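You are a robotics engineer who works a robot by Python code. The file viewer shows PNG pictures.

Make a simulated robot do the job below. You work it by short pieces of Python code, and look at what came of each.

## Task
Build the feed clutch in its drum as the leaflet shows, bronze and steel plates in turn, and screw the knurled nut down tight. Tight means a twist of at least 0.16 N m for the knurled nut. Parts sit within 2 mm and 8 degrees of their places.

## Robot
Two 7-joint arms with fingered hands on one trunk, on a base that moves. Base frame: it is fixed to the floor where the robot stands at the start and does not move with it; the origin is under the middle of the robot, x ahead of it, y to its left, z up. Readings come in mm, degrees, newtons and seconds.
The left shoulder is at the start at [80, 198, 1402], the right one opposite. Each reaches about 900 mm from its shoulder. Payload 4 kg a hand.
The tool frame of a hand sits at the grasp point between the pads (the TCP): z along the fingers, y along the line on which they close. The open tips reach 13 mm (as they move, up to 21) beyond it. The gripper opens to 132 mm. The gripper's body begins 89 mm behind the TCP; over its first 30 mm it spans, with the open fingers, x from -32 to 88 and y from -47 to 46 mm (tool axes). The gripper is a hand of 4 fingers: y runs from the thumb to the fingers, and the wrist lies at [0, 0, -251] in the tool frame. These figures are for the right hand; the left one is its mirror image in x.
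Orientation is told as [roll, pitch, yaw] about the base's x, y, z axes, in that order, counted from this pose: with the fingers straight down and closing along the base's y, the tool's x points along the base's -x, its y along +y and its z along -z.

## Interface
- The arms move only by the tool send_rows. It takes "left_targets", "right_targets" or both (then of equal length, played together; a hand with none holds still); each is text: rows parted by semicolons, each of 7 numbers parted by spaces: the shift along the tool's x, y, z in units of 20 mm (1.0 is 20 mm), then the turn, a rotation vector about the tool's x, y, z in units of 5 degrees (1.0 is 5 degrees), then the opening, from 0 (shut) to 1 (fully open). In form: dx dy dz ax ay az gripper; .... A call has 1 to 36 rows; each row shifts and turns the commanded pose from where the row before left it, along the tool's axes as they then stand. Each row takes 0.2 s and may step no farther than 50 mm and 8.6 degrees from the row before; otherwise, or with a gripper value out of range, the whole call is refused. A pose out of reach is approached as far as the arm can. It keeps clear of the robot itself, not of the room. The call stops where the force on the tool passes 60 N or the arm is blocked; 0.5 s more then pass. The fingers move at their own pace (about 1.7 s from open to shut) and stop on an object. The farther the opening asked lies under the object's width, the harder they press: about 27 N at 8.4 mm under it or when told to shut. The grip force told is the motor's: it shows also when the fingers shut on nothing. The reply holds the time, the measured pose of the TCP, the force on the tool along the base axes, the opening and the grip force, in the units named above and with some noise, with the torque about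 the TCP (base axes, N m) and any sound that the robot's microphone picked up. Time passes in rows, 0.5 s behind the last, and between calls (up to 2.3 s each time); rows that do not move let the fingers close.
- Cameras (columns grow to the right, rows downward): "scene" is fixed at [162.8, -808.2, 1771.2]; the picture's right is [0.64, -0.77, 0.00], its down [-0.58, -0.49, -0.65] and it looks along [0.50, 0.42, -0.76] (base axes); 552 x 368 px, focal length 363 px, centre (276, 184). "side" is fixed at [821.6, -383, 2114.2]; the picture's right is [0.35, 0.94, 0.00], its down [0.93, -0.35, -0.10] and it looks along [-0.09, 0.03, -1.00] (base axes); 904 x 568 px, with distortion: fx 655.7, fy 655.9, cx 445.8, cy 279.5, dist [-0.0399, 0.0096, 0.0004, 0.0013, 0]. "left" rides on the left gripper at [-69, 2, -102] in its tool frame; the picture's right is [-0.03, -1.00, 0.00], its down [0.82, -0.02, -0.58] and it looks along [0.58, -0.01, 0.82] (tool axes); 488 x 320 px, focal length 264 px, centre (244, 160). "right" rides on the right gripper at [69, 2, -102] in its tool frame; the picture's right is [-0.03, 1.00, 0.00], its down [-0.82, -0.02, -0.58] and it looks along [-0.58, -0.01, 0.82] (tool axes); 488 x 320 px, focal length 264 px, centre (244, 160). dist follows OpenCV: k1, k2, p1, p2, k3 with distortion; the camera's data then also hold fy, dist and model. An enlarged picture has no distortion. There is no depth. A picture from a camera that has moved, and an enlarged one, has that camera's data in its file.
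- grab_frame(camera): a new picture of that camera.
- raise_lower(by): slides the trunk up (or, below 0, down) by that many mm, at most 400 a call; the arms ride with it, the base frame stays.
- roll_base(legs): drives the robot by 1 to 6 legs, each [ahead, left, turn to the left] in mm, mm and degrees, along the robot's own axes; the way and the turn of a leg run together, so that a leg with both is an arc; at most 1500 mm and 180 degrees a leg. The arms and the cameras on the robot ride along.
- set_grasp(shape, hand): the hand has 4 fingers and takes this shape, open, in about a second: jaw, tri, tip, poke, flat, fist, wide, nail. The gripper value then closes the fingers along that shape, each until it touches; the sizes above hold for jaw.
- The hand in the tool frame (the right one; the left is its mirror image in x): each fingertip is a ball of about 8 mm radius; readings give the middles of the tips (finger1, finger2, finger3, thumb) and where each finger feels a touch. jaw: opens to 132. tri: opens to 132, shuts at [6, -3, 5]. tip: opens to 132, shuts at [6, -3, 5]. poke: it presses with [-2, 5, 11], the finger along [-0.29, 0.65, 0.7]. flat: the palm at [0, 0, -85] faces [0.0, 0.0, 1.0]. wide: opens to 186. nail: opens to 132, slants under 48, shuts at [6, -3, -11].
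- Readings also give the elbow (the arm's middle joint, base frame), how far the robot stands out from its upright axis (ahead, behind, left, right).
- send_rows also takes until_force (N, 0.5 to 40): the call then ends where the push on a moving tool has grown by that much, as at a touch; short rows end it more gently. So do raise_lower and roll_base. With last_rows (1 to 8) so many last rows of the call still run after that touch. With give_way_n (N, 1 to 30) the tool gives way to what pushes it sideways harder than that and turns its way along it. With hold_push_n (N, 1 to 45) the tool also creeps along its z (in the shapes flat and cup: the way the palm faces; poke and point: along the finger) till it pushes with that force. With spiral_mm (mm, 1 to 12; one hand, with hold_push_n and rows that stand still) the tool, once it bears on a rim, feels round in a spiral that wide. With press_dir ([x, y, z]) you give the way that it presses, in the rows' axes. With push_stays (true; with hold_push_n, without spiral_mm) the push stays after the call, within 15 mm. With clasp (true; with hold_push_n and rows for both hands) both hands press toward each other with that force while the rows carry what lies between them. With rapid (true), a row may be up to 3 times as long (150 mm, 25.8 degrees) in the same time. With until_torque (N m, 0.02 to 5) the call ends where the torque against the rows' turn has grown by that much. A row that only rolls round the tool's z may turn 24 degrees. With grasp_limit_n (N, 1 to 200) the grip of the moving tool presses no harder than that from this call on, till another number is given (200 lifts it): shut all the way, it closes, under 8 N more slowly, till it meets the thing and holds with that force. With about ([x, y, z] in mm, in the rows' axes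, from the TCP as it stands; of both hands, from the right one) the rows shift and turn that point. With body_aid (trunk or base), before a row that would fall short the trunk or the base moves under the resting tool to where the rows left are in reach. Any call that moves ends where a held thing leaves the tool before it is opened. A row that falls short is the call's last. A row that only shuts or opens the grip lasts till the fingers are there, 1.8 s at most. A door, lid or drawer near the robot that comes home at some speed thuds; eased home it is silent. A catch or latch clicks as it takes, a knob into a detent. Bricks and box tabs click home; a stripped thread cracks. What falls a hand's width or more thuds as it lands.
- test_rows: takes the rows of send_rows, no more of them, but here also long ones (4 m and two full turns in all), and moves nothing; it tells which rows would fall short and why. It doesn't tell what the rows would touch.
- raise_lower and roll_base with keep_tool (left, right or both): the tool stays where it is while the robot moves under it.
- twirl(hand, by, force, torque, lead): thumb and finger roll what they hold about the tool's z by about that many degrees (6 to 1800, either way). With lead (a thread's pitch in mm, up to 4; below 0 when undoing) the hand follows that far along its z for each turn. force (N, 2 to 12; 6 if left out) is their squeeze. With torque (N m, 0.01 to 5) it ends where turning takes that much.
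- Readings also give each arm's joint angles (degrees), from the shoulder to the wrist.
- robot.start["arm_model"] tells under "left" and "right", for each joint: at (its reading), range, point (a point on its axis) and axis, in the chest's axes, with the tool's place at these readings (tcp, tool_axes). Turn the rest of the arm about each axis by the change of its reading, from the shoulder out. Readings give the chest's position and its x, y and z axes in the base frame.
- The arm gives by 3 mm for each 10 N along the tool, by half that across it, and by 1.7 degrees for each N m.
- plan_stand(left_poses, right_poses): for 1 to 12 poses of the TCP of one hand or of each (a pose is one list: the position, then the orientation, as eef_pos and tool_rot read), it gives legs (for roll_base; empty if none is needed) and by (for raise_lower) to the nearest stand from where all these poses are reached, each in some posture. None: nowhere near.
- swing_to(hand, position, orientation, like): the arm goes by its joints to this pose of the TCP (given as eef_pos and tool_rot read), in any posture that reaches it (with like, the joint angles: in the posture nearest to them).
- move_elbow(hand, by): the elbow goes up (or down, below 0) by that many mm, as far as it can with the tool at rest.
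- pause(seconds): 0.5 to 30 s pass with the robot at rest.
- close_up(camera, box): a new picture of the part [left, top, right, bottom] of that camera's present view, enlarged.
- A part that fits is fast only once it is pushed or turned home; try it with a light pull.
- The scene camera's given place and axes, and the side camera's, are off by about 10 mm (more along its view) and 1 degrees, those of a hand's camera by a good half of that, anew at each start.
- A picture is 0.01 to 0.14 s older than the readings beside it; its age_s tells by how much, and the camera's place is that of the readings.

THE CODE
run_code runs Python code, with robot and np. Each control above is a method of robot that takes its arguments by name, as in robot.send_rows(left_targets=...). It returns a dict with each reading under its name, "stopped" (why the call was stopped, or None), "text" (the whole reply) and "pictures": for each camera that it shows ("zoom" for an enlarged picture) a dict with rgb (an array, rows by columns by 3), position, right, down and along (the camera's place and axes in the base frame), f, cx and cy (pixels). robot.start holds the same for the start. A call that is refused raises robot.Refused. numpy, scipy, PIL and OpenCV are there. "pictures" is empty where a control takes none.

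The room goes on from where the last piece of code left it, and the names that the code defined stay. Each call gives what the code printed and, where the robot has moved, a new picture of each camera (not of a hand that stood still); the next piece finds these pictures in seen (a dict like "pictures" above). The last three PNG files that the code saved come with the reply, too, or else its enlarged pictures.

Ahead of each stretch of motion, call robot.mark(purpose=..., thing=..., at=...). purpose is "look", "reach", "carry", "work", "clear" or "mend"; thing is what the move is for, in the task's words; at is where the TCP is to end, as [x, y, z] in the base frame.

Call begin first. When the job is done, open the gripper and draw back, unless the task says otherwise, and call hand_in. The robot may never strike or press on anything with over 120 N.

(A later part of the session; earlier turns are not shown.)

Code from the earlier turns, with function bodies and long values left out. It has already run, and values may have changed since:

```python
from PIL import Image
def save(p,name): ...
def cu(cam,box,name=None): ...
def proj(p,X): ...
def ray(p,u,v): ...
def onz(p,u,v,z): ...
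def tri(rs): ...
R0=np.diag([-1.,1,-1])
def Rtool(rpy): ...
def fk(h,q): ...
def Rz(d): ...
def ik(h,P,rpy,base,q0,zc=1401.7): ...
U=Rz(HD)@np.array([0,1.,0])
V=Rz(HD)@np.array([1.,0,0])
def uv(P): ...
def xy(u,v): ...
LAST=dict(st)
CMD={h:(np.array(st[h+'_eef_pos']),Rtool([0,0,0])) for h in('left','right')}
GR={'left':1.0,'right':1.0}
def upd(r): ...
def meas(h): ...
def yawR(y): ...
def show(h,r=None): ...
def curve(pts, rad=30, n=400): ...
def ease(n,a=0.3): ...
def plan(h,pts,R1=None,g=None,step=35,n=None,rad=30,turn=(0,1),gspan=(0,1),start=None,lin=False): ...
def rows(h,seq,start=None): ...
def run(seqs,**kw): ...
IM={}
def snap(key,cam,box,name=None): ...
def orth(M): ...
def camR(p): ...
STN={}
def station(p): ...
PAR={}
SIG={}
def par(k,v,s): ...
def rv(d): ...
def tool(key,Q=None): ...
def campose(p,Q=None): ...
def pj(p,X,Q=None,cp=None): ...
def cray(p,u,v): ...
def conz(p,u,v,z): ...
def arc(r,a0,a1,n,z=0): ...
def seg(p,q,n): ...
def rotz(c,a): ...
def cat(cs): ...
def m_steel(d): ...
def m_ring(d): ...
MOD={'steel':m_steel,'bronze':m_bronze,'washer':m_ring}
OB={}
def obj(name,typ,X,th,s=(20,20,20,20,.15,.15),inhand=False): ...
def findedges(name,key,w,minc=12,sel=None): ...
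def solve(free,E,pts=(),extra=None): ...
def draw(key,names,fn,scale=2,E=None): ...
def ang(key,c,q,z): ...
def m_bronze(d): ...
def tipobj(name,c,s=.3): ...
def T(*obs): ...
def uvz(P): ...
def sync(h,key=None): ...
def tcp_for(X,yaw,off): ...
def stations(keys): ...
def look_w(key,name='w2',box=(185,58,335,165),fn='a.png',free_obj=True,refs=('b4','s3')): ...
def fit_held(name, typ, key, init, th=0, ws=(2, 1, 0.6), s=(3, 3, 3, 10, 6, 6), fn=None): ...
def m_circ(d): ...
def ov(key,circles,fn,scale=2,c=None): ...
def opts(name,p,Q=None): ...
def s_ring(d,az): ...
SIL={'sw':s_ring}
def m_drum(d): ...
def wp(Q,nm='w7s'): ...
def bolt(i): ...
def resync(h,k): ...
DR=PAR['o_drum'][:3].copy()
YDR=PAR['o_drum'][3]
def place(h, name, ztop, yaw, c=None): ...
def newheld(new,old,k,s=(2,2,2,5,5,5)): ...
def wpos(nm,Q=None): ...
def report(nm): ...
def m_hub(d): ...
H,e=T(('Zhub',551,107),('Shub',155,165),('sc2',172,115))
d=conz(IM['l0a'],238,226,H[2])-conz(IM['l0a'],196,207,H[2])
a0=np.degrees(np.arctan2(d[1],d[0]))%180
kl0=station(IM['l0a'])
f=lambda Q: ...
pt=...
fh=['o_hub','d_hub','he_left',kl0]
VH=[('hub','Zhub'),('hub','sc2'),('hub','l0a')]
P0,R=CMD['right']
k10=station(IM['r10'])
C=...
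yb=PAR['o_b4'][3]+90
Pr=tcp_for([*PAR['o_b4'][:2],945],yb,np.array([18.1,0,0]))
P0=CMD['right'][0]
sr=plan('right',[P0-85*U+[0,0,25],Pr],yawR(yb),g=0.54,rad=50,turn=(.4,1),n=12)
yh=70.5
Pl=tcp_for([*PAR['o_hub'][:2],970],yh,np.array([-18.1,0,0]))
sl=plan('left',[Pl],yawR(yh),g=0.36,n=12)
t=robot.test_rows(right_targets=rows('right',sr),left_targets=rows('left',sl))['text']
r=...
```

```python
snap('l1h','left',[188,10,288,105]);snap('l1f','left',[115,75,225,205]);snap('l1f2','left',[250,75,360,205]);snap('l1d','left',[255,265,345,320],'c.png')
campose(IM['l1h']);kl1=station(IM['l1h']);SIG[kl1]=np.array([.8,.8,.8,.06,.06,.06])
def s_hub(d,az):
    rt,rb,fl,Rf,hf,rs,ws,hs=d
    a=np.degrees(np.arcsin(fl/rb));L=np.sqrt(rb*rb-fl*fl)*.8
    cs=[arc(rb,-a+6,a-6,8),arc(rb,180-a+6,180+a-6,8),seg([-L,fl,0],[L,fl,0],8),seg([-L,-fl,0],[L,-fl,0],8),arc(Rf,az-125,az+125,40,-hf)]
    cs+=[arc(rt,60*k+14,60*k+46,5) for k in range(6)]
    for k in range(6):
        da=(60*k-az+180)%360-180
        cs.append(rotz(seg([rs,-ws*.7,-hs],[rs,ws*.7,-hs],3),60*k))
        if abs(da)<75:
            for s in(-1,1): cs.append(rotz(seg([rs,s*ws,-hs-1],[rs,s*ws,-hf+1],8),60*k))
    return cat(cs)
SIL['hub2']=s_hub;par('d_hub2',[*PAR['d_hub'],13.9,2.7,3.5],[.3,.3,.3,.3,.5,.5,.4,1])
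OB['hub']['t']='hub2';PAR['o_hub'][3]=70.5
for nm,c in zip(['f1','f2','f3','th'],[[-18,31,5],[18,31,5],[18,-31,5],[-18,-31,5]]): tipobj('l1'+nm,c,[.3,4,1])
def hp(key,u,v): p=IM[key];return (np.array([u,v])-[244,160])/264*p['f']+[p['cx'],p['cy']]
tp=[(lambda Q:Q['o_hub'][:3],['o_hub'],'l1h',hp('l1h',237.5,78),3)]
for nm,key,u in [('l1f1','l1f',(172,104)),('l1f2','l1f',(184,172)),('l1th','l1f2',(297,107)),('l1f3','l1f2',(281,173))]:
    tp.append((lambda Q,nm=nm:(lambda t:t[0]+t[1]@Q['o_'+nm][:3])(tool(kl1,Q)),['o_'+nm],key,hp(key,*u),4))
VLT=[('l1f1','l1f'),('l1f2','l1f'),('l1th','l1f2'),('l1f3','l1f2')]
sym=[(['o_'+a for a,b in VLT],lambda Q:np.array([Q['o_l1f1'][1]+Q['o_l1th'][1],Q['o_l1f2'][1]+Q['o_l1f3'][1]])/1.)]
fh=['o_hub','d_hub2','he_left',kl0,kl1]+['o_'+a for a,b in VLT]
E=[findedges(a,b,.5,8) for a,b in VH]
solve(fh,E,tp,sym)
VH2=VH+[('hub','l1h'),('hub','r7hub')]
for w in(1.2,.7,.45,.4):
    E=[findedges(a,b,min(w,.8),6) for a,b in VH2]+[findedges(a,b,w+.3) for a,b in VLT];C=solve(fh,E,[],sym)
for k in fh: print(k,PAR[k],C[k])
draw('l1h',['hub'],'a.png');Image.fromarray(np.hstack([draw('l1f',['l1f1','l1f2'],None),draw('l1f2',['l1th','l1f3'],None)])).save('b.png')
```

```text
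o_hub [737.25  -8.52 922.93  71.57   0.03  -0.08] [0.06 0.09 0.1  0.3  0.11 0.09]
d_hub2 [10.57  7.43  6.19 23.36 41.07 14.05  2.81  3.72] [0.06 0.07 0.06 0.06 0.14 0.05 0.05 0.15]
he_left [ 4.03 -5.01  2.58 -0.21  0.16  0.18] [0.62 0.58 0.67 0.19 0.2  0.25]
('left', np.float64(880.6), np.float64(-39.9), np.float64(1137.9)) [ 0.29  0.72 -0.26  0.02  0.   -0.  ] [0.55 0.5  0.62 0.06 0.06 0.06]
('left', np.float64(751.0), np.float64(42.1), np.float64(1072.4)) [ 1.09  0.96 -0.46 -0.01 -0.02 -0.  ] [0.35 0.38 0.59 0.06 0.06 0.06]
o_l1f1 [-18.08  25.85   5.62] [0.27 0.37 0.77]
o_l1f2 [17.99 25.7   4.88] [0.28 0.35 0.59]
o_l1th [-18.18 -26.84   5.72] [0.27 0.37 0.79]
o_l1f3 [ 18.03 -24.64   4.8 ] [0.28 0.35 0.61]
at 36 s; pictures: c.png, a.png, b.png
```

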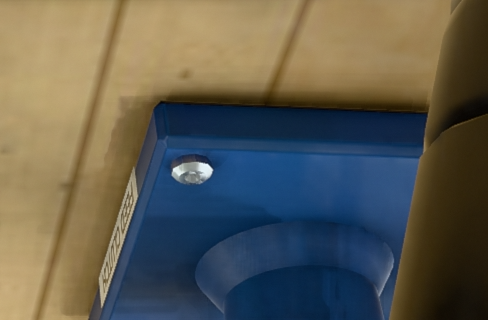

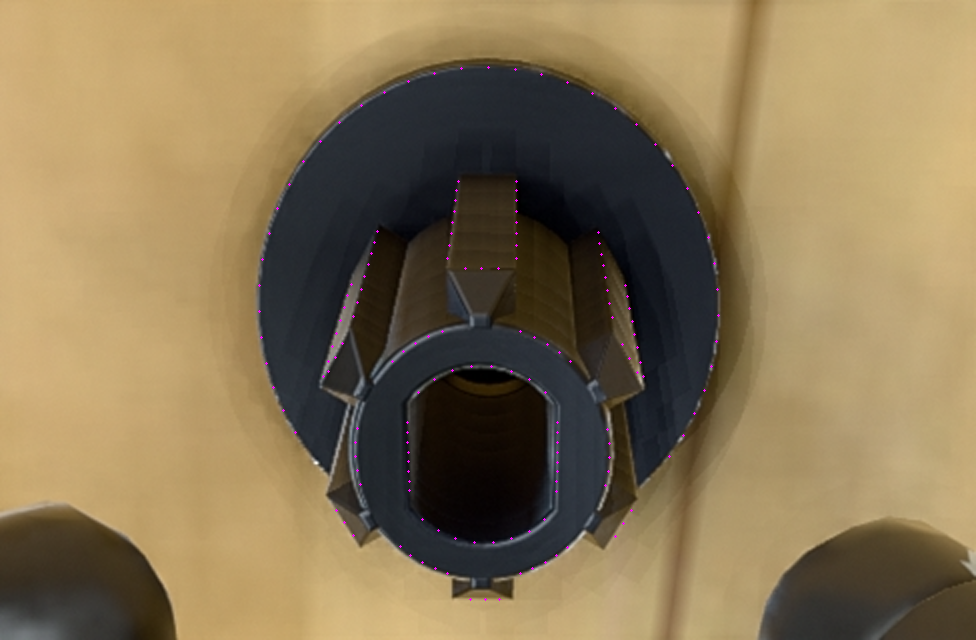

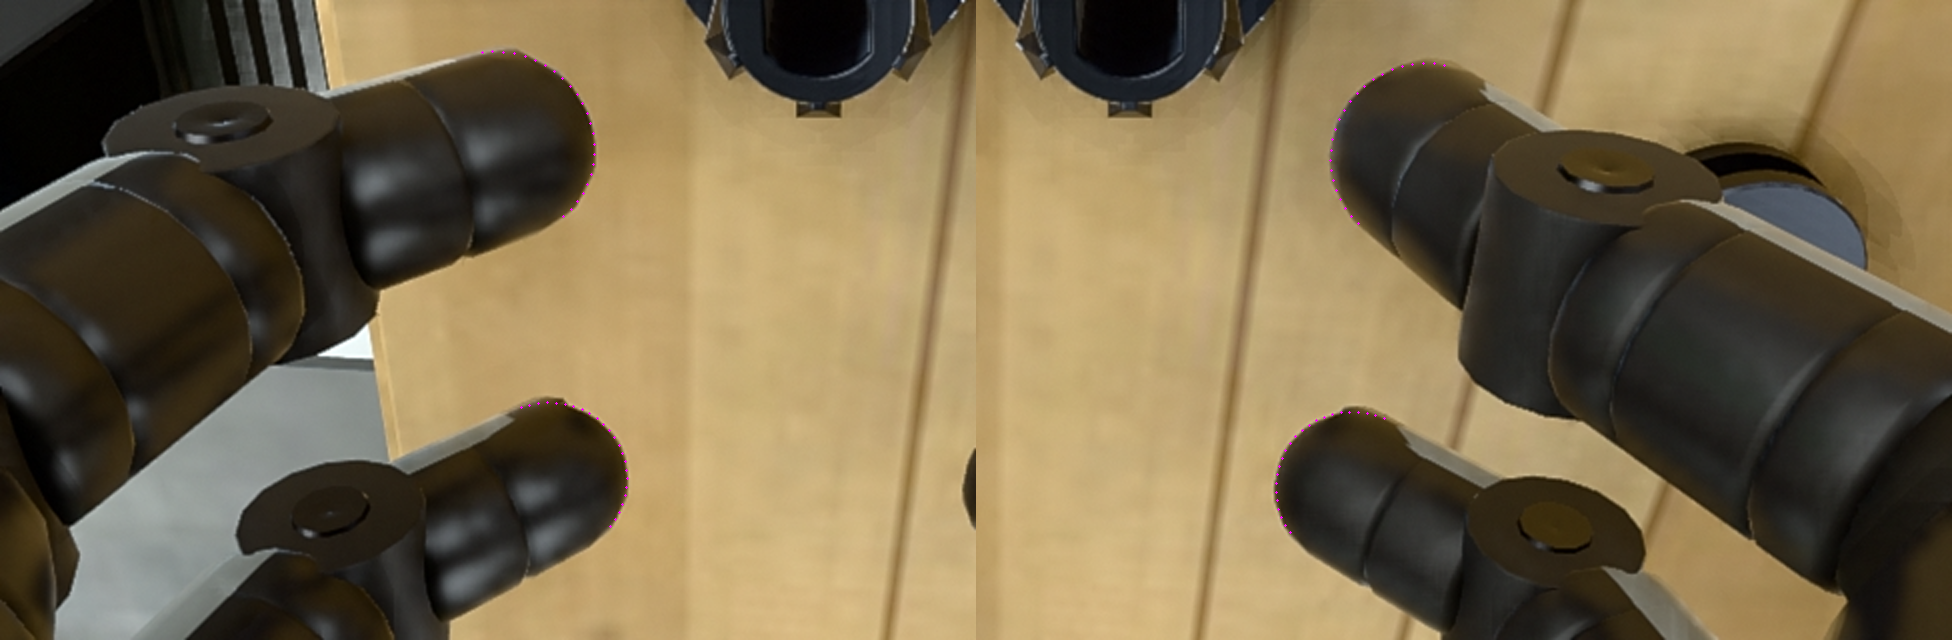

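```python
bp=[(bolt(1),[],'l1d',(192.5,175),1.5)]
E=[findedges(a,b,.4,6) for a,b in VH2]+[findedges(a,b,.7) for a,b in VLT];C=solve(fh,E,bp,sym)
for k in fh[:5]: print(k,PAR[k],C[k])
resync('left',kl1)
yh=PAR['o_hub'][3]
Pl=tcp_for(PAR['o_hub'][:3]-[0,0,10.5],yh,np.array([-18.1,0,5]))
robot.mark(purpose='reach',thing='hub',at=Pl.round(1).tolist())
r=run({'left':plan('left',[Pl+[0,0,25],Pl],yawR(yh),n=6,rad=15,turn=(0,.5))})
snap('l2h','left',[165,25,305,150]);snap('l2f','left',[105,75,215,205]);snap('l2f2','left',[260,75,370,205])
campose(IM['l2h']);kl2=station(IM['l2h']);SIG[kl2]=np.array([.8,.8,.8,.06,.06,.06]);PAR[kl2][:3]=CMD['left'][0]-STN[kl2][0]
ft=np.abs(np.array(LAST['left_fingertips'])[:,1]).mean()
for nm,c in zip(['f1','f2','f3','th'],[[-18,ft,5.2],[18,ft,5.2],[18,-ft,5.2],[-18,-ft,5.2]]): tipobj('l2'+nm,c,[.3,.4,.4])
VLT2=[('l2f1','l2f'),('l2f2','l2f'),('l2th','l2f2'),('l2f3','l2f2')]
VH2+=[('hub','l2h')]
fh=['o_hub','d_hub2','he_left',kl0,kl1,kl2]+['o_'+a for a,b in VLT2]
for w in(1.2,.7,.45,.4):
    E=[findedges(a,b,w if b=='l2h' else .4,6) for a,b in VH2]+[findedges(a,b,w+.3) for a,b in VLT2];C=solve(fh,E,bp)
for k in fh: print(k,PAR[k],C[k])
P,R=tool(kl2);print('hub in tool',R.T@(PAR['o_hub'][:3]-P),P-CMD['left'][0])
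draw('l2h',['hub'],'a.png');Image.fromarray(np.hstack([draw('l2f',['l2f1','l2f2'],None),draw('l2f2',['l2th','l2f3'],None)])).save('b.png')
```

```text
o_hub [737.25  -8.52 922.93  71.58   0.01  -0.08] [0.05 0.09 0.1  0.27 0.11 0.09]
d_hub2 [10.57  7.43  6.2  23.37 41.04 14.06  2.81  3.72] [0.06 0.07 0.06 0.06 0.14 0.05 0.05 0.16]
he_left [ 3.74 -4.95  2.51 -0.31  0.19  0.16] [0.4  0.45 0.66 0.1  0.12 0.11]
('left', np.float64(880.6), np.float64(-39.9), np.float64(1137.9)) [ 0.47  0.76 -0.36  0.02 -0.   -0.  ] [0.46 0.42 0.59 0.06 0.06 0.06]
('left', np.float64(751.0), np.float64(42.1), np.float64(1072.4)) [ 1.11  0.99 -0.4  -0.01 -0.01 -0.  ] [0.34 0.36 0.58 0.06 0.06 0.06]
left t 37.7 stop None pos [731.1, -24.7, 915.9] rot [0.2, 0.2, 71.6] F [-0.4, -0.1, 0.9] M [0.0, 0.01, -0.02] w 47.8 g 0.1
   tips [[-17.5, 31.6, 4.8], [17.5, 31.0, 5.0], [18.1, -30.5, 4.9], [-18.1, -32.2, 4.5]] q [17.1, -28.8, 39.4, 97.5, 127.2, 138.6, -65.9] {}
   err [-0.4  1.  -1.5]
o_hub [737.25  -8.56 922.96  71.55   0.06  -0.09] [0.05 0.09 0.1  0.24 0.1  0.09]
d_hub2 [10.57  7.38  6.18 23.36 41.07 14.05  2.82  3.75] [0.05 0.06 0.06 0.05 0.13 0.05 0.05 0.14]
he_left [ 4.07 -5.58  2.36 -0.31  0.11  0.12] [0.32 0.33 0.47 0.1  0.11 0.1 ]
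('left', np.float64(880.6), np.float64(-39.9), np.float64(1137.9)) [ 0.8   1.06 -0.52  0.02 -0.01 -0.01] [0.42 0.35 0.55 0.06 0.06 0.06]
('left', np.float64(751.0), np.float64(42.1), np.float64(1072.4)) [ 0.88  1.47 -0.5  -0.01 -0.02  0.  ] [0.24 0.27 0.48 0.06 0.06 0.06]
('left', np.float64(750.2), np.float64(41.5), np.float64(1018.9)) [ 0.81  0.05 -0.14 -0.01  0.   -0.  ] [0.22 0.27 0.45 0.06 0.06 0.06]
o_l2f1 [-18.19  31.39   5.34] [0.22 0.24 0.36]
o_l2f2 [17.98 31.37  5.21] [0.25 0.23 0.33]
o_l2th [-18.22 -31.5    5.33] [0.22 0.24 0.37]
o_l2f3 [ 18.01 -31.26   5.19] [0.25 0.24 0.33]
hub in tool [-17.14  -0.49  -6.66] [-0.17  1.01 -1.09]
at 38 s; pictures: scene, left, side, a.png, b.png
```

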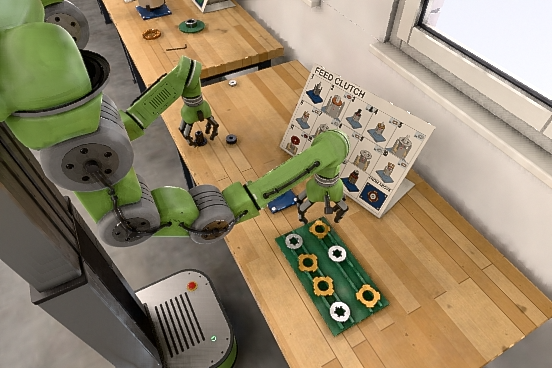

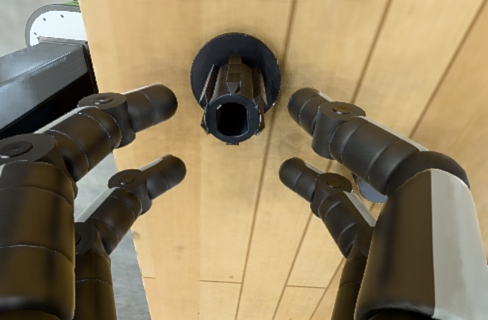

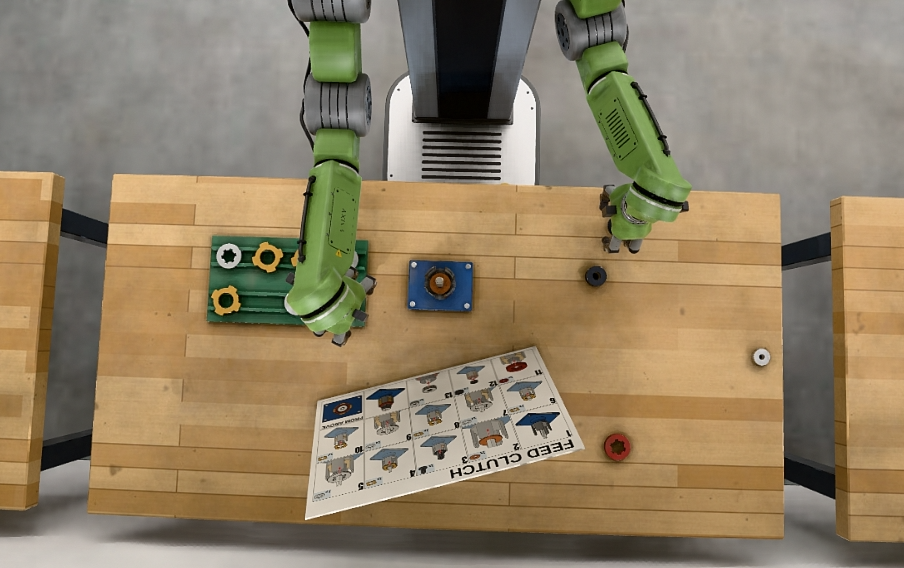

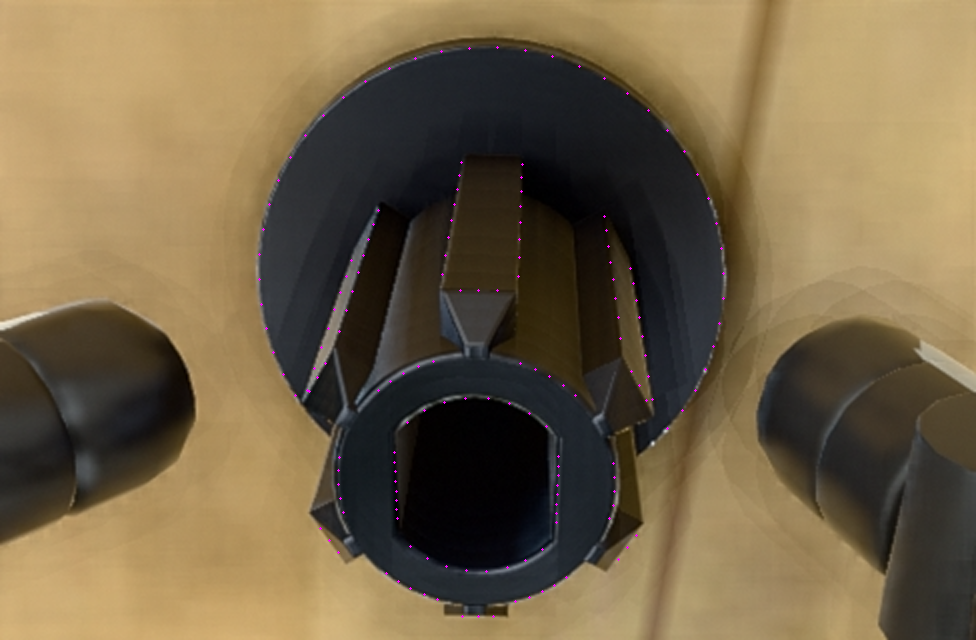

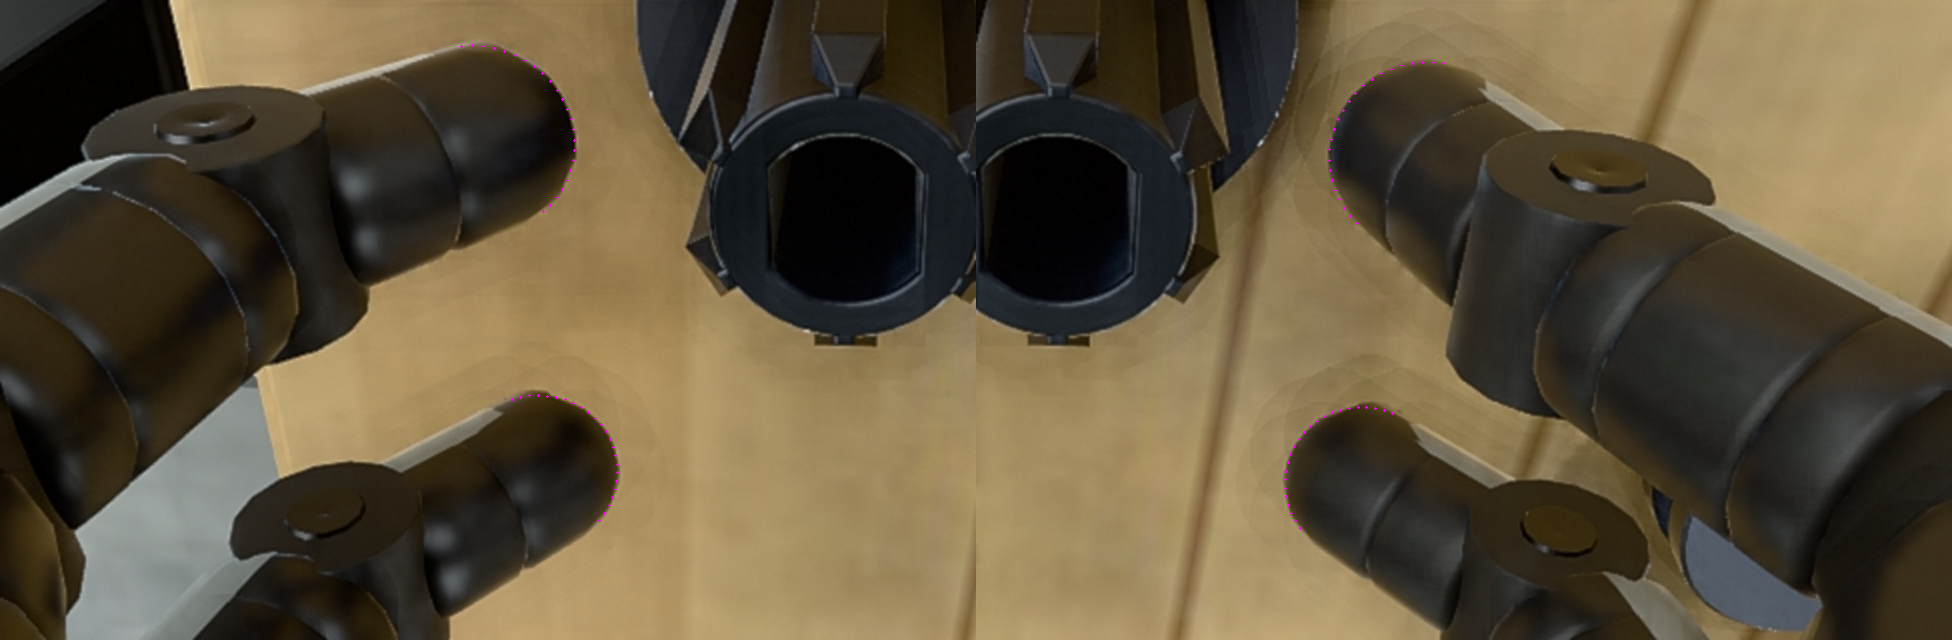

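```python
resync('left',kl2)
Pl=tcp_for(PAR['o_hub'][:3]-[0,0,11],yh,np.array([-18.2,0,5]));R=yawR(yh)
robot.mark(purpose='reach',thing='hub (close on it)',at=Pl.round(1).tolist())
r=run({'left':[(Pl,R,0.36),(Pl,R,0.08),(Pl,R,0.08),(Pl,R,0.08)]},grasp_limit_n=7)
snap('l3h','left',[165,25,305,150],'a.png');
```

```text
left t 39.5 stop None pos [730.7, -27.1, 916.7] rot [0.0, -0.3, 71.7] F [-0.2, 0.2, -0.1] M [-0.01, 0.01, -0.01] w 21.5 g 3.3
   tips [[-17.9, 19.2, 5.5], [18.4, 14.2, 2.4], [17.4, -13.7, 2.1], [-17.9, -18.6, 5.0]] q [16.6, -29.0, 39.2, 97.9, 127.1, 138.2, -65.3] {'left_touch': [[-17.6, 14.2, 4.9], None, None, [-17.6, -13.6, 4.9]]}
   err [-0.8 -1.3 -0.3]
at 40 s; pictures: scene, left, side, a.png
```

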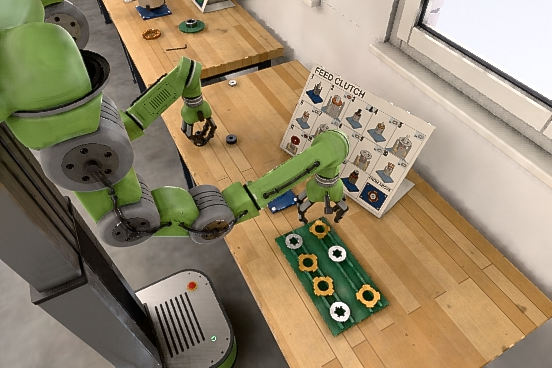

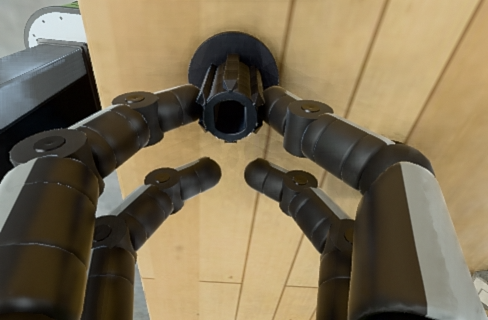

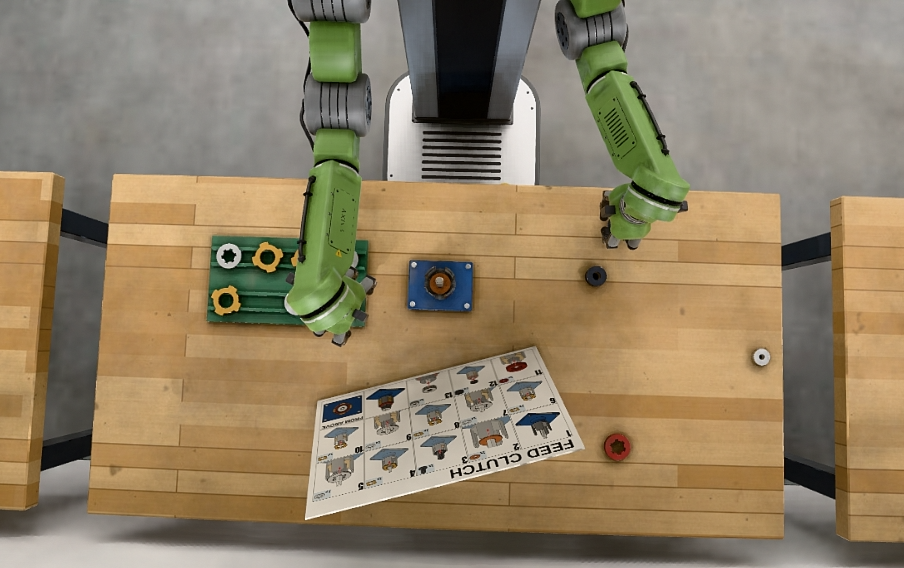

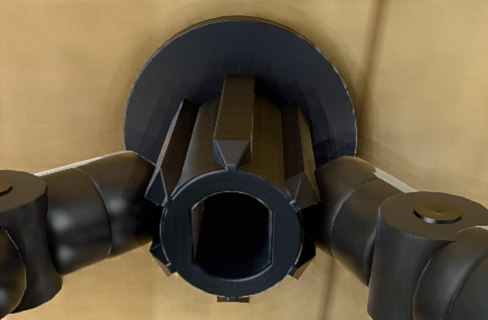

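```python
P0,R=CMD['left']
yl=YDR+90
Pl=tcp_for(DR*[1,1,0]+[0,0,1049],yl,np.array([-18.2,0,0]))
sl=[(P0,R,0.08)]+plan('left',[P0+[0,0,60],Pl+120*U+[0,0,2],Pl],yawR(yl),rad=70,step=30,turn=(.2,.9))
t=robot.test_rows(left_targets=rows('left',sl))['text'];print(len(sl),t)
robot.mark(purpose='carry',thing='hub',at=Pl.round(1).tolist())
if 'fall short' not in t:
    r=run({'left':sl},grasp_limit_n=10)
    snap('l4h','left',[165,25,305,150],'a.png');snap('l4d','left',[150,0,330,120]);snap('s11','scene',[245,130,310,205],'b.png')
```

```text
20 every row is in reach
left fingertips at the last pose, as now bent (base frame): [[703.0, -363.0, 1043.0], [693.0, -398.0, 1045.0], [719.0, -409.0, 1045.0], [737.0, -377.0, 1043.0]]
left t 44.7 stop None pos [713.1, -387.1, 1047.8] rot [0.1, 0.2, 67.1] F [-0.1, -0.1, -2.2] M [-0.02, 0.03, -0.02] w 17.3 g 9.8
   tips [[-18.0, 18.0, 4.6], [18.4, 5.9, 1.1], [17.9, -7.4, 1.3], [-18.5, -16.9, 4.8]] q [-32.8, 7.4, 50.8, 59.7, 106.7, 163.1, -40.9] {'left_touch': [[-18.0, 14.1, 4.6], None, None, [-17.1, -13.1, 4.9]]}
   err [-1.5 -1.8 -1.2]
at 45 s; pictures: scene, left, side, a.png, b.png
```

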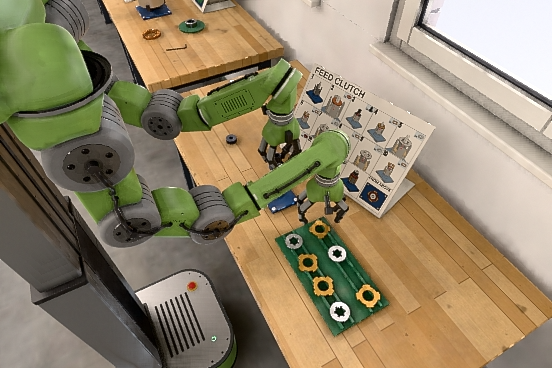

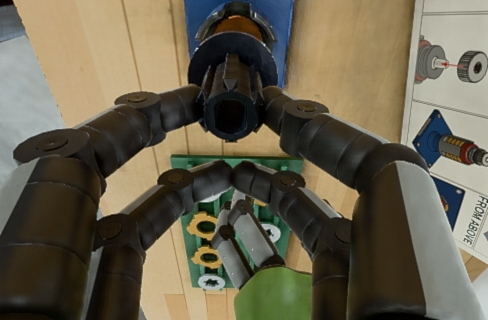

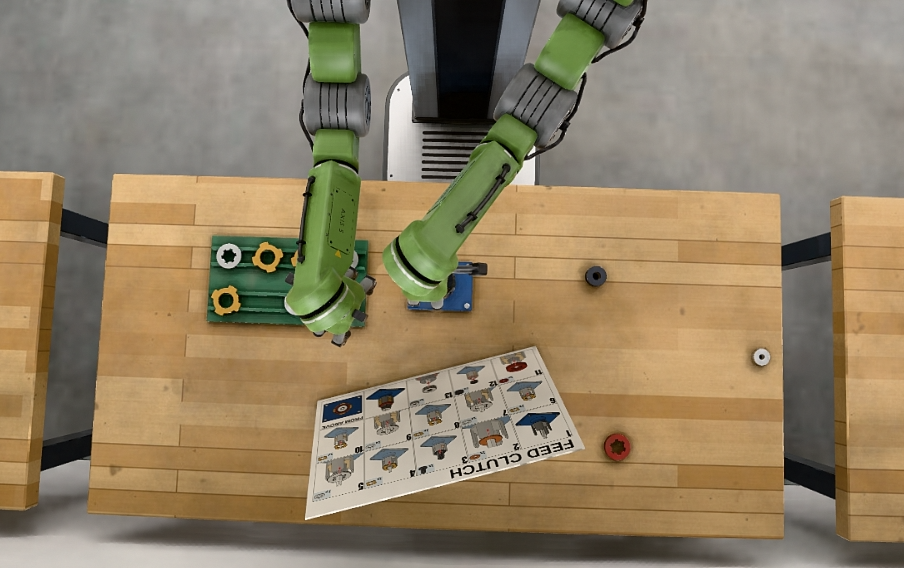

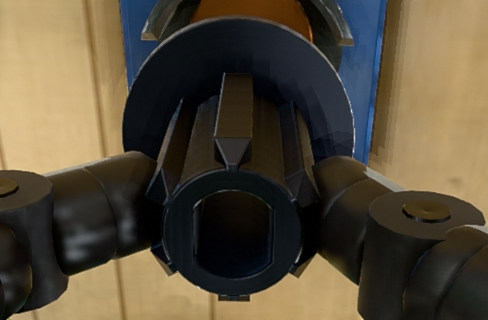

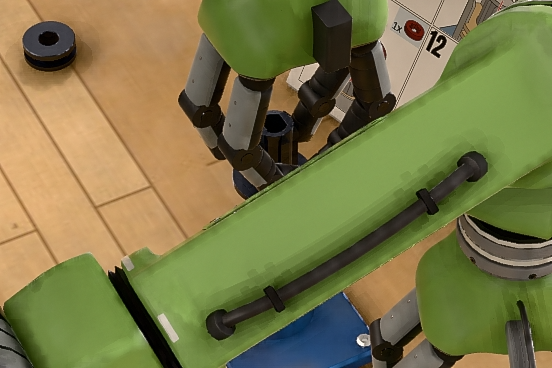

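```python
snap('l4h','left',[178,25,292,150]);snap('l4d','left',[180,0,295,75]);snap('l4t','left',[170,205,290,300]);snap('s11','scene',[260,140,300,175])
campose(IM['l4h']);kl4=station(IM['l4h']);SIG[kl4]=np.array([.8,.8,.8,.06,.06,.06]);PAR[kl4][:3]=CMD['left'][0]-STN[kl4][0]
obj('hubH','hub2',R0@np.array([-18.2,0,-6]),0,(2,2,2,4,4,4),True);OB['hubH']['stn']=kl4
for w in(1,.7,.45,.4):
    E=[findedges('hubH','l4h',w,4)];C=solve(['o_hubH'],E)
print(PAR['o_hubH'],C)
for w in(1.5,1,.6,.5):
    E=[findedges('hubH','l4h',.4,4),findedges('drum','l4d',w,8),findedges('hubH','s11',w*.7,6)]+[findedges(a,'l4t',w) for a in('s1','b1','b2','b3')]
    C=solve(['o_hubH',kl4],E)
print(C,tool(kl4)[0]-CMD['left'][0]);report('hubH')
X,Rm=wpos('hubH');print('bottom',uvz(X-45*Rm[:,2]-DR))
def bright(im,g=.55): return (255*(im/255.)**g).astype(np.uint8)
Image.fromarray(bright(np.hstack([draw('l4h',['hubH','drum'],None),draw('l4d',['drum','hubH'],None)]))).save('a.png')
Image.fromarray(bright(draw('s11',['hubH'],None))).save('b.png');draw('l4t',['s1','b1','b2','b3'],'c.png');
```

```text
[17.72  0.38  5.49  0.07  0.63 -0.12] {'o_hubH': array([0.17, 0.07, 0.34, 0.51, 0.17, 0.25])}
{'o_hubH': array([0.07, 0.06, 0.1 , 0.4 , 0.16, 0.2 ]), ('left', np.float64(738.0), np.float64(-321.5), np.float64(1150.3)): array([0.13, 0.11, 0.28, 0.04, 0.05, 0.02])} [ 0.31  0.04 -1.73]
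hubH in tool [-17.9    0.3   -5.89] vs drum u,v,z [ -0.13  -0.04 129.34] yaw vs drum 90.29 tilt u,v [0.2 0.8]
bottom [-0.3 -0.6 84.3]
at 45 s; pictures: a.png, b.png, c.png
```

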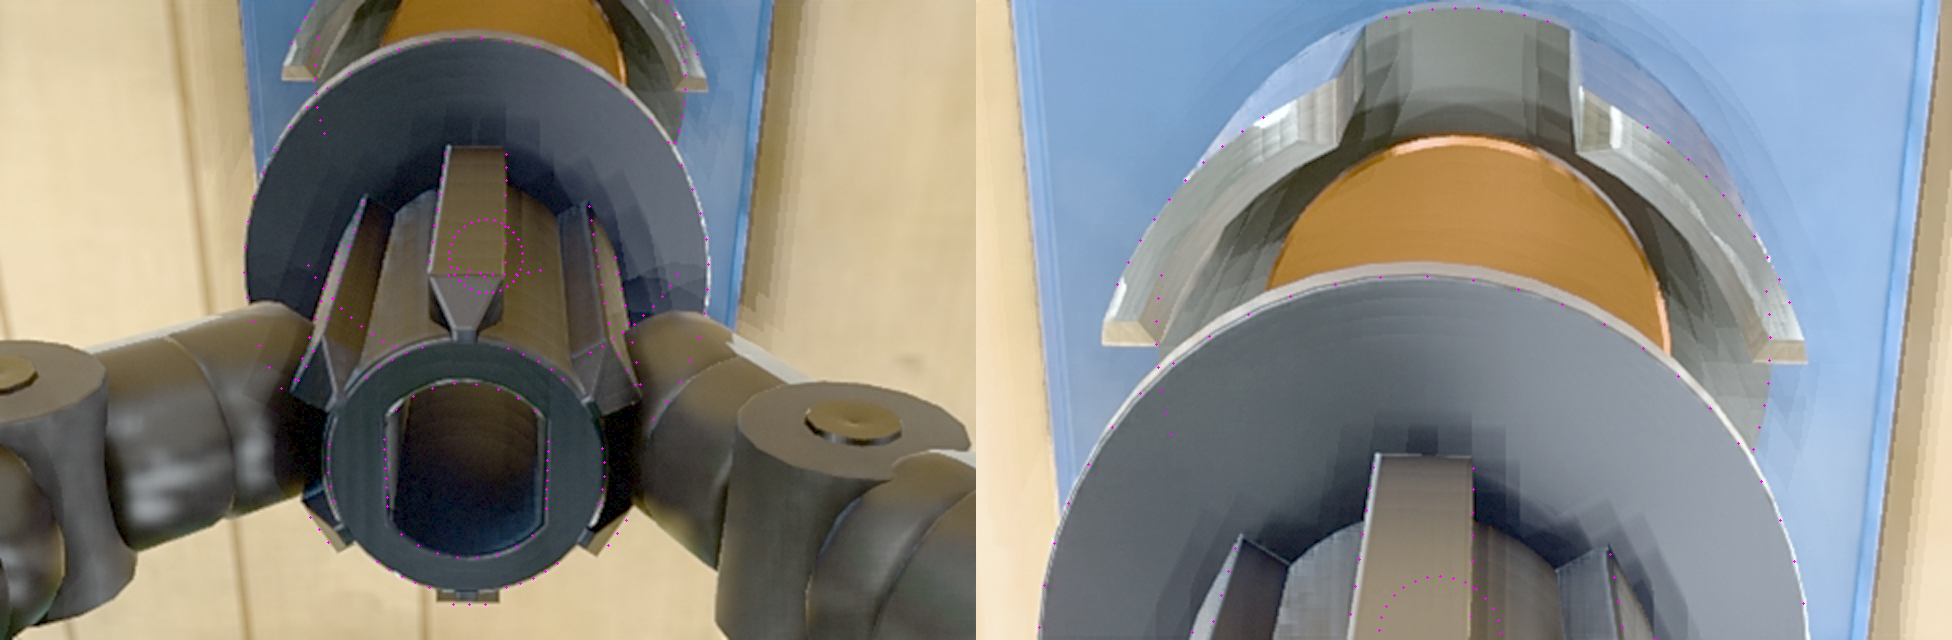

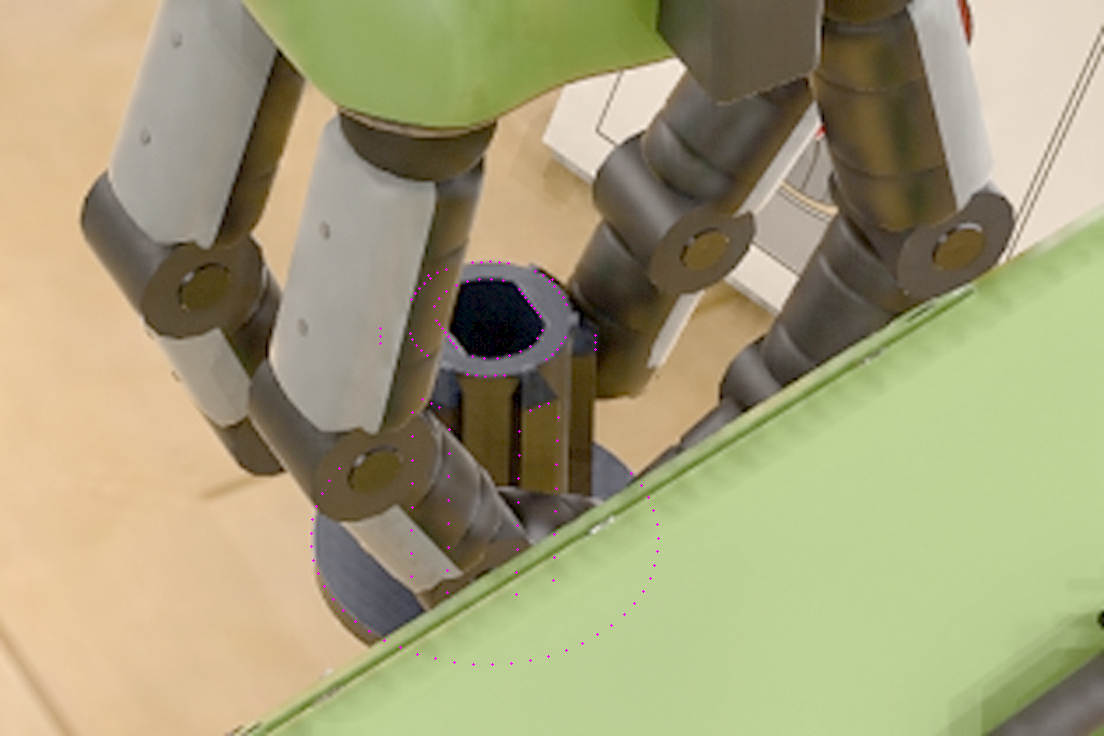

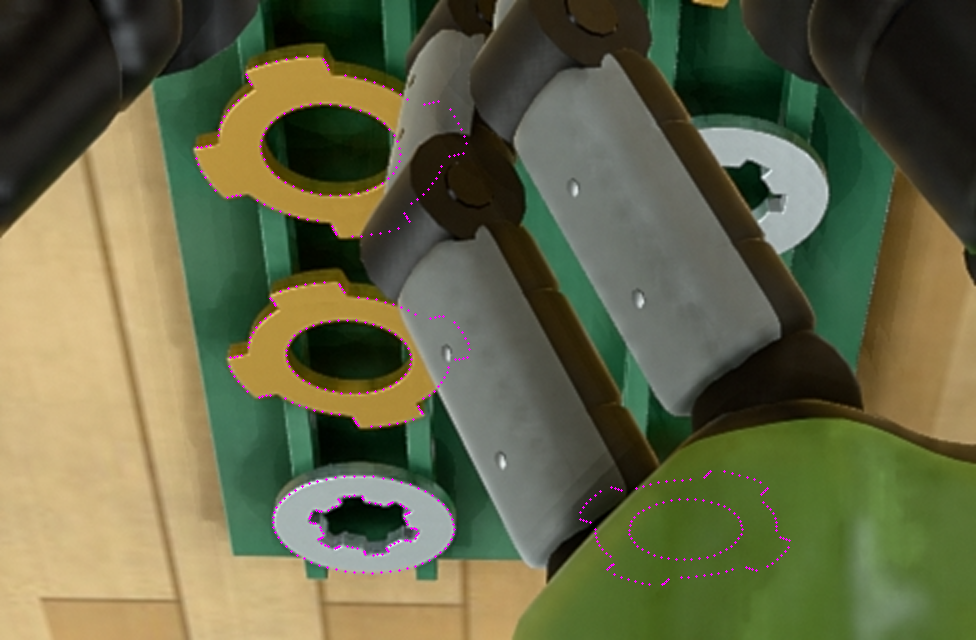

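```python
def seat(nm,ztop,yaw,upright=1.0,duv=(0,0)):
    # tool pose that holds the part upright, on the axis, at this yaw (world) and top height over the floor
    d=PAR['o_'+nm];Rl=rv([d[4]*upright,d[5]*upright,0])@Rz(d[3])
    M=Rz(yaw)@Rl.T
    return DR+[0,0,ztop]+duv[0]*U+duv[1]*V-M@d[:3],M@R0
resync('left',kl4)
zs=[128,125,121.5,118,114.5,111,108,105,101,96,91,86,81,76,71,66,61,57,54,51.5,50,49,48.2]
sq=[(*seat('hubH',z,YDR+90),GR['left']) for z in zs]
robot.mark(purpose='carry',thing='hub',at=sq[-1][0].round(1).tolist())
r=run({'left':sq},until_force=5)
snap('l5h','left',[150,25,320,215],'a.png');
```

```text
left t 49.6 stop None pos [712.7, -388.0, 967.2] rot [-0.9, -0.3, 66.9] F [-1.6, -0.2, -0.2] M [-0.02, 0.04, 0.02] w 17.3 g 9.6
   tips [[-18.4, 17.1, 4.8], [18.4, 5.9, 1.1], [17.9, -7.4, 1.3], [-18.6, -16.5, 5.0]] q [-33.2, 8.9, 34.2, 66.1, 126.0, 139.1, -20.9] {'left_touch': [[-19.0, 13.0, 4.8], None, None, [-19.7, -13.2, 5.3]]}
   err [-2.3 -2.8  1.1]
at 50 s; pictures: scene, left, side, a.png
```

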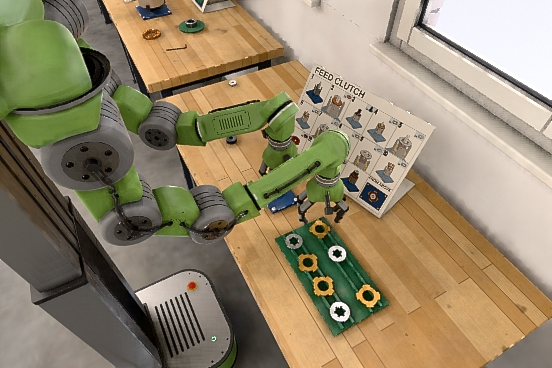

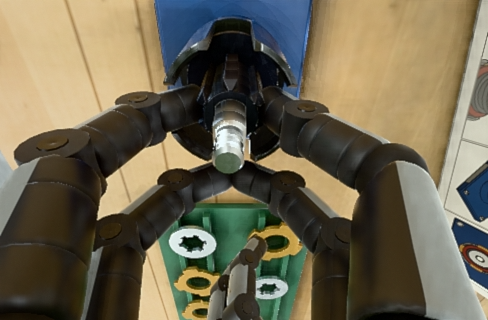

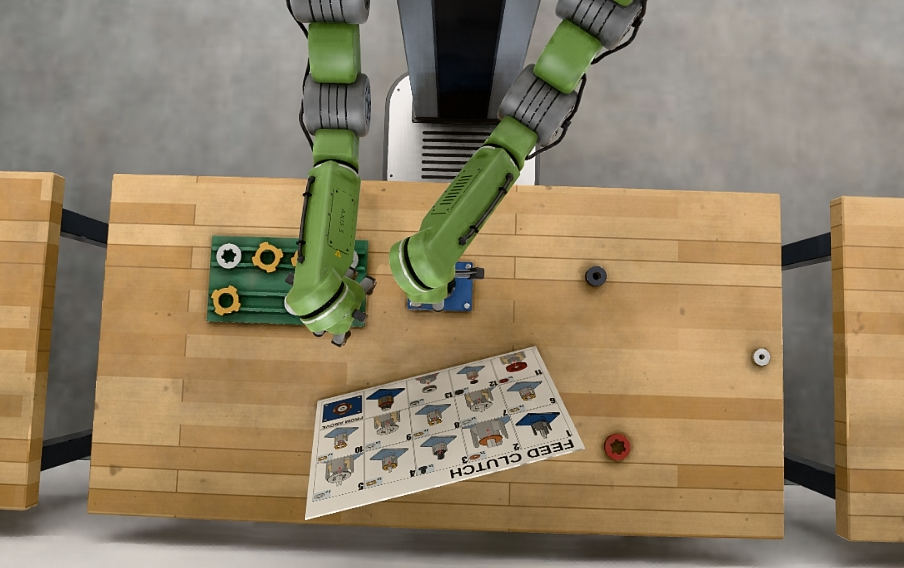

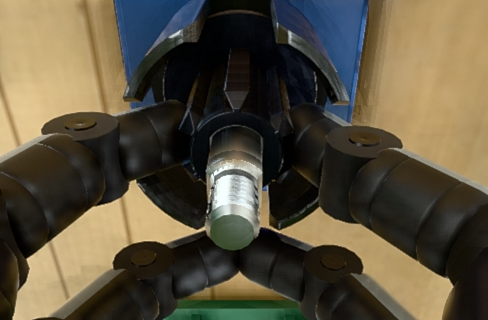

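```python
def newstation(key,h):
    campose(IM[key]);k=station(IM[key]);SIG[k]=np.array([1,1,1,.06,.06,.06]);PAR[k][:3]=CMD[h][0]-STN[k][0];return k
snap('l5h','left',[160,5,310,185]);snap('l5t','left',[160,205,310,320])
kl5=newstation('l5h','left');newheld('hub5','hubH',kl5,(2,2,2,3,2,2))
for w in(1.2,.7,.45):
    E=[findedges('hub5','l5h',w,3),findedges('drum','l5h',w,5)]+[findedges(a,'l5t',w) for a in('s2','b2','b4')]
    C=solve(['o_hub5',kl5],E)
report('hub5');print(C,tool(kl5)[0]-CMD['left'][0])
Image.fromarray(bright(draw('l5h',['hub5','drum'],None))).save('a.png')
snap('r11','right',[190,15,320,135]);kr=newstation('r11','right');snap('r11s','right',[345,0,470,65])
for w in(1.5,.7,.5):
    E=[findedges('b4','r11',w),findedges('s2','r11s',w)];C=solve([kr],E)
print(C,tool(kr)[0]-CMD['right'][0]);draw('r11',['b4'],'b.png');
```

```text
hub5 in tool [-17.47   0.41  -5.19] vs drum u,v,z [-0.21 -0.04 48.13] yaw vs drum 90.41 tilt u,v [-1.7 -0.3]
{'o_hub5': array([0.2 , 0.09, 0.45, 0.61, 0.22, 0.32]), ('left', np.float64(737.8), np.float64(-321.7), np.float64(1070.4)): array([0.08, 0.1 , 0.16, 0.03, 0.04, 0.03])} [0.16 0.18 0.6 ]
{('right', np.float64(651.0), np.float64(-583.4), np.float64(1047.2)): array([0.07, 0.09, 0.17, 0.06, 0.06, 0.04])} [-0.94 -0.96  0.48]
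at 50 s; pictures: a.png, b.png
```

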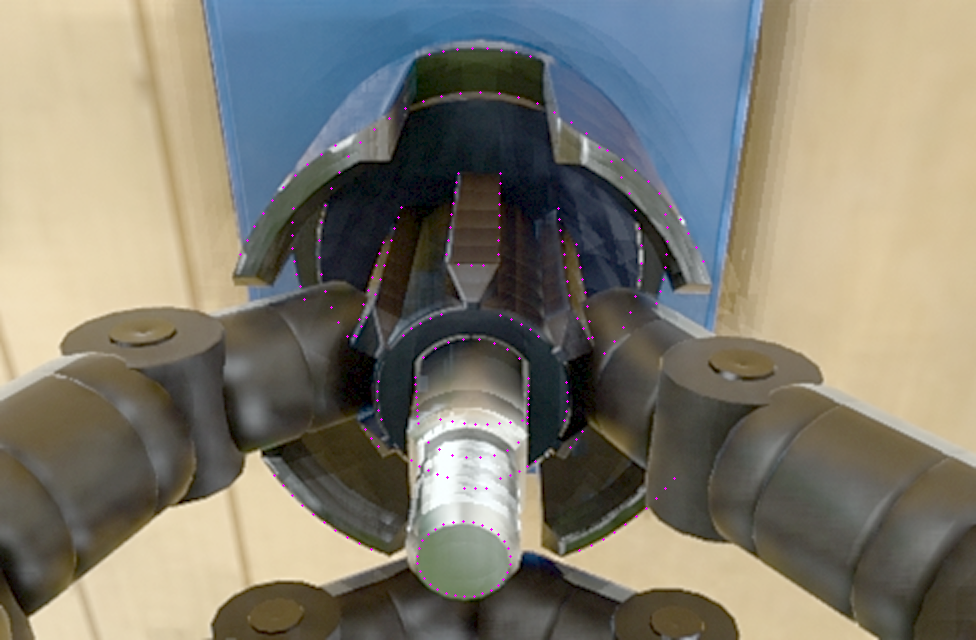

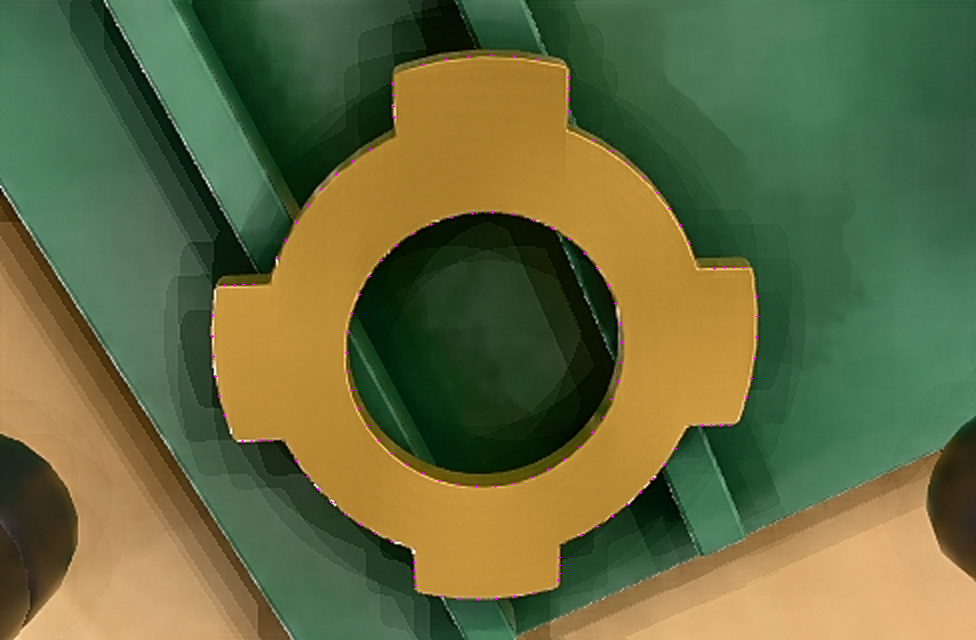

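```python
resync('left',kl5);resync('right',kr)
P0,R=CMD['left']
Pw=np.r_[xy(135,800),990]
GR['left']=0.56
sl=[(P0,R,0.56)]*4+plan('left',[P0+90*U+[0,0,12],Pw],yawR(YDR+90),n=9,rad=40)
ZG=903.1
yb=PAR['o_b4'][3]+90
Pr=tcp_for([*PAR['o_b4'][:2],ZG],yb,np.array([18.0,0,0]))
sr=[(*CMD['right'],GR['right'])]*5+plan('right',[Pr+[0,0,20],Pr],yawR(yb),n=7,rad=10,turn=(0,.5))
t=robot.test_rows(right_targets=rows('right',sr+[sr[-1]]),left_targets=rows('left',sl))['text'];print(t)
robot.mark(purpose='reach',thing='first bronze plate (the left hand lets the hub go and draws aside)',at=Pr.round(1).tolist())
def at_pick(nm,key,box=(170,40,345,175),refs=()):
    snap(key,'right',box);k=newstation(key,'right')
    for w in(1.5,.7,.5):
        E=[findedges(nm,key,w)];C=solve([k],E)
    P,R=tool(k);M=R@R0
    print(nm,'in tool',(R.T@(PAR['o_'+nm][:3]-P)).round(2),'yaw rel',round(PAR['o_'+nm][3]-np.degrees(np.arctan2(M[1,0],M[0,0])),2),'tool-cmd',P-CMD['right'][0],C[k][:3])
    draw(key,[nm],'a.png');return k
if 'fall short' not in t:
    r=run({'right':sr,'left':sl})
    k12=at_pick('b4','r12')
    snap('l6d','left',[190,190,290,290],'b.png')
```

```text
every row is in reach
left fingertips at the last pose, as now bent (base frame): [[782.0, -157.0, 986.0], [778.0, -195.0, 990.0], [790.0, -200.0, 990.0], [812.0, -170.0, 986.0]]
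right fingertips at the last pose, as now bent (base frame): [[662.0, -516.0, 899.0], [689.0, -492.0, 899.0], [747.0, -556.0, 899.0], [721.0, -581.0, 899.0]]
right t 54.6 stop None pos [704.3, -536.7, 903.1] rot [-0.3, 0.1, 42.4] F [0.7, 0.2, 0.4] M [-0.01, -0.02, -0.02] w 70.9 g 0.1
   tips [[18.6, 43.2, 5.0], [-18.2, 42.5, 5.5], [-18.0, -43.3, 5.1], [17.4, -44.2, 4.4]] q [0.2, 4.2, 30.0, 67.2, 135.2, 126.1, -19.7] {}
   err [-0.1  0.9  0. ]
left t 54.6 stop None pos [790.6, -180.2, 990.9] rot [-0.1, -0.3, 66.9] F [0.1, 0.7, -0.2] M [0.01, -0.01, -0.03] w 73.3 g 0.1
   tips [[-17.7, 44.8, 5.5], [17.9, 43.7, 4.7], [18.0, -42.9, 5.2], [-19.1, -43.6, 4.6]] q [-5.5, -14.8, 56.1, 72.6, 117.5, 150.4, -57.4] {}
   err [-0.8 -1.5  0.9]
b4 in tool [19.11 -0.45  6.52] yaw rel -90.25 tool-cmd [0.46 1.17 0.76] [0.1  0.1  0.25]
at 55 s; pictures: scene, right, left, side, a.png, b.png
```

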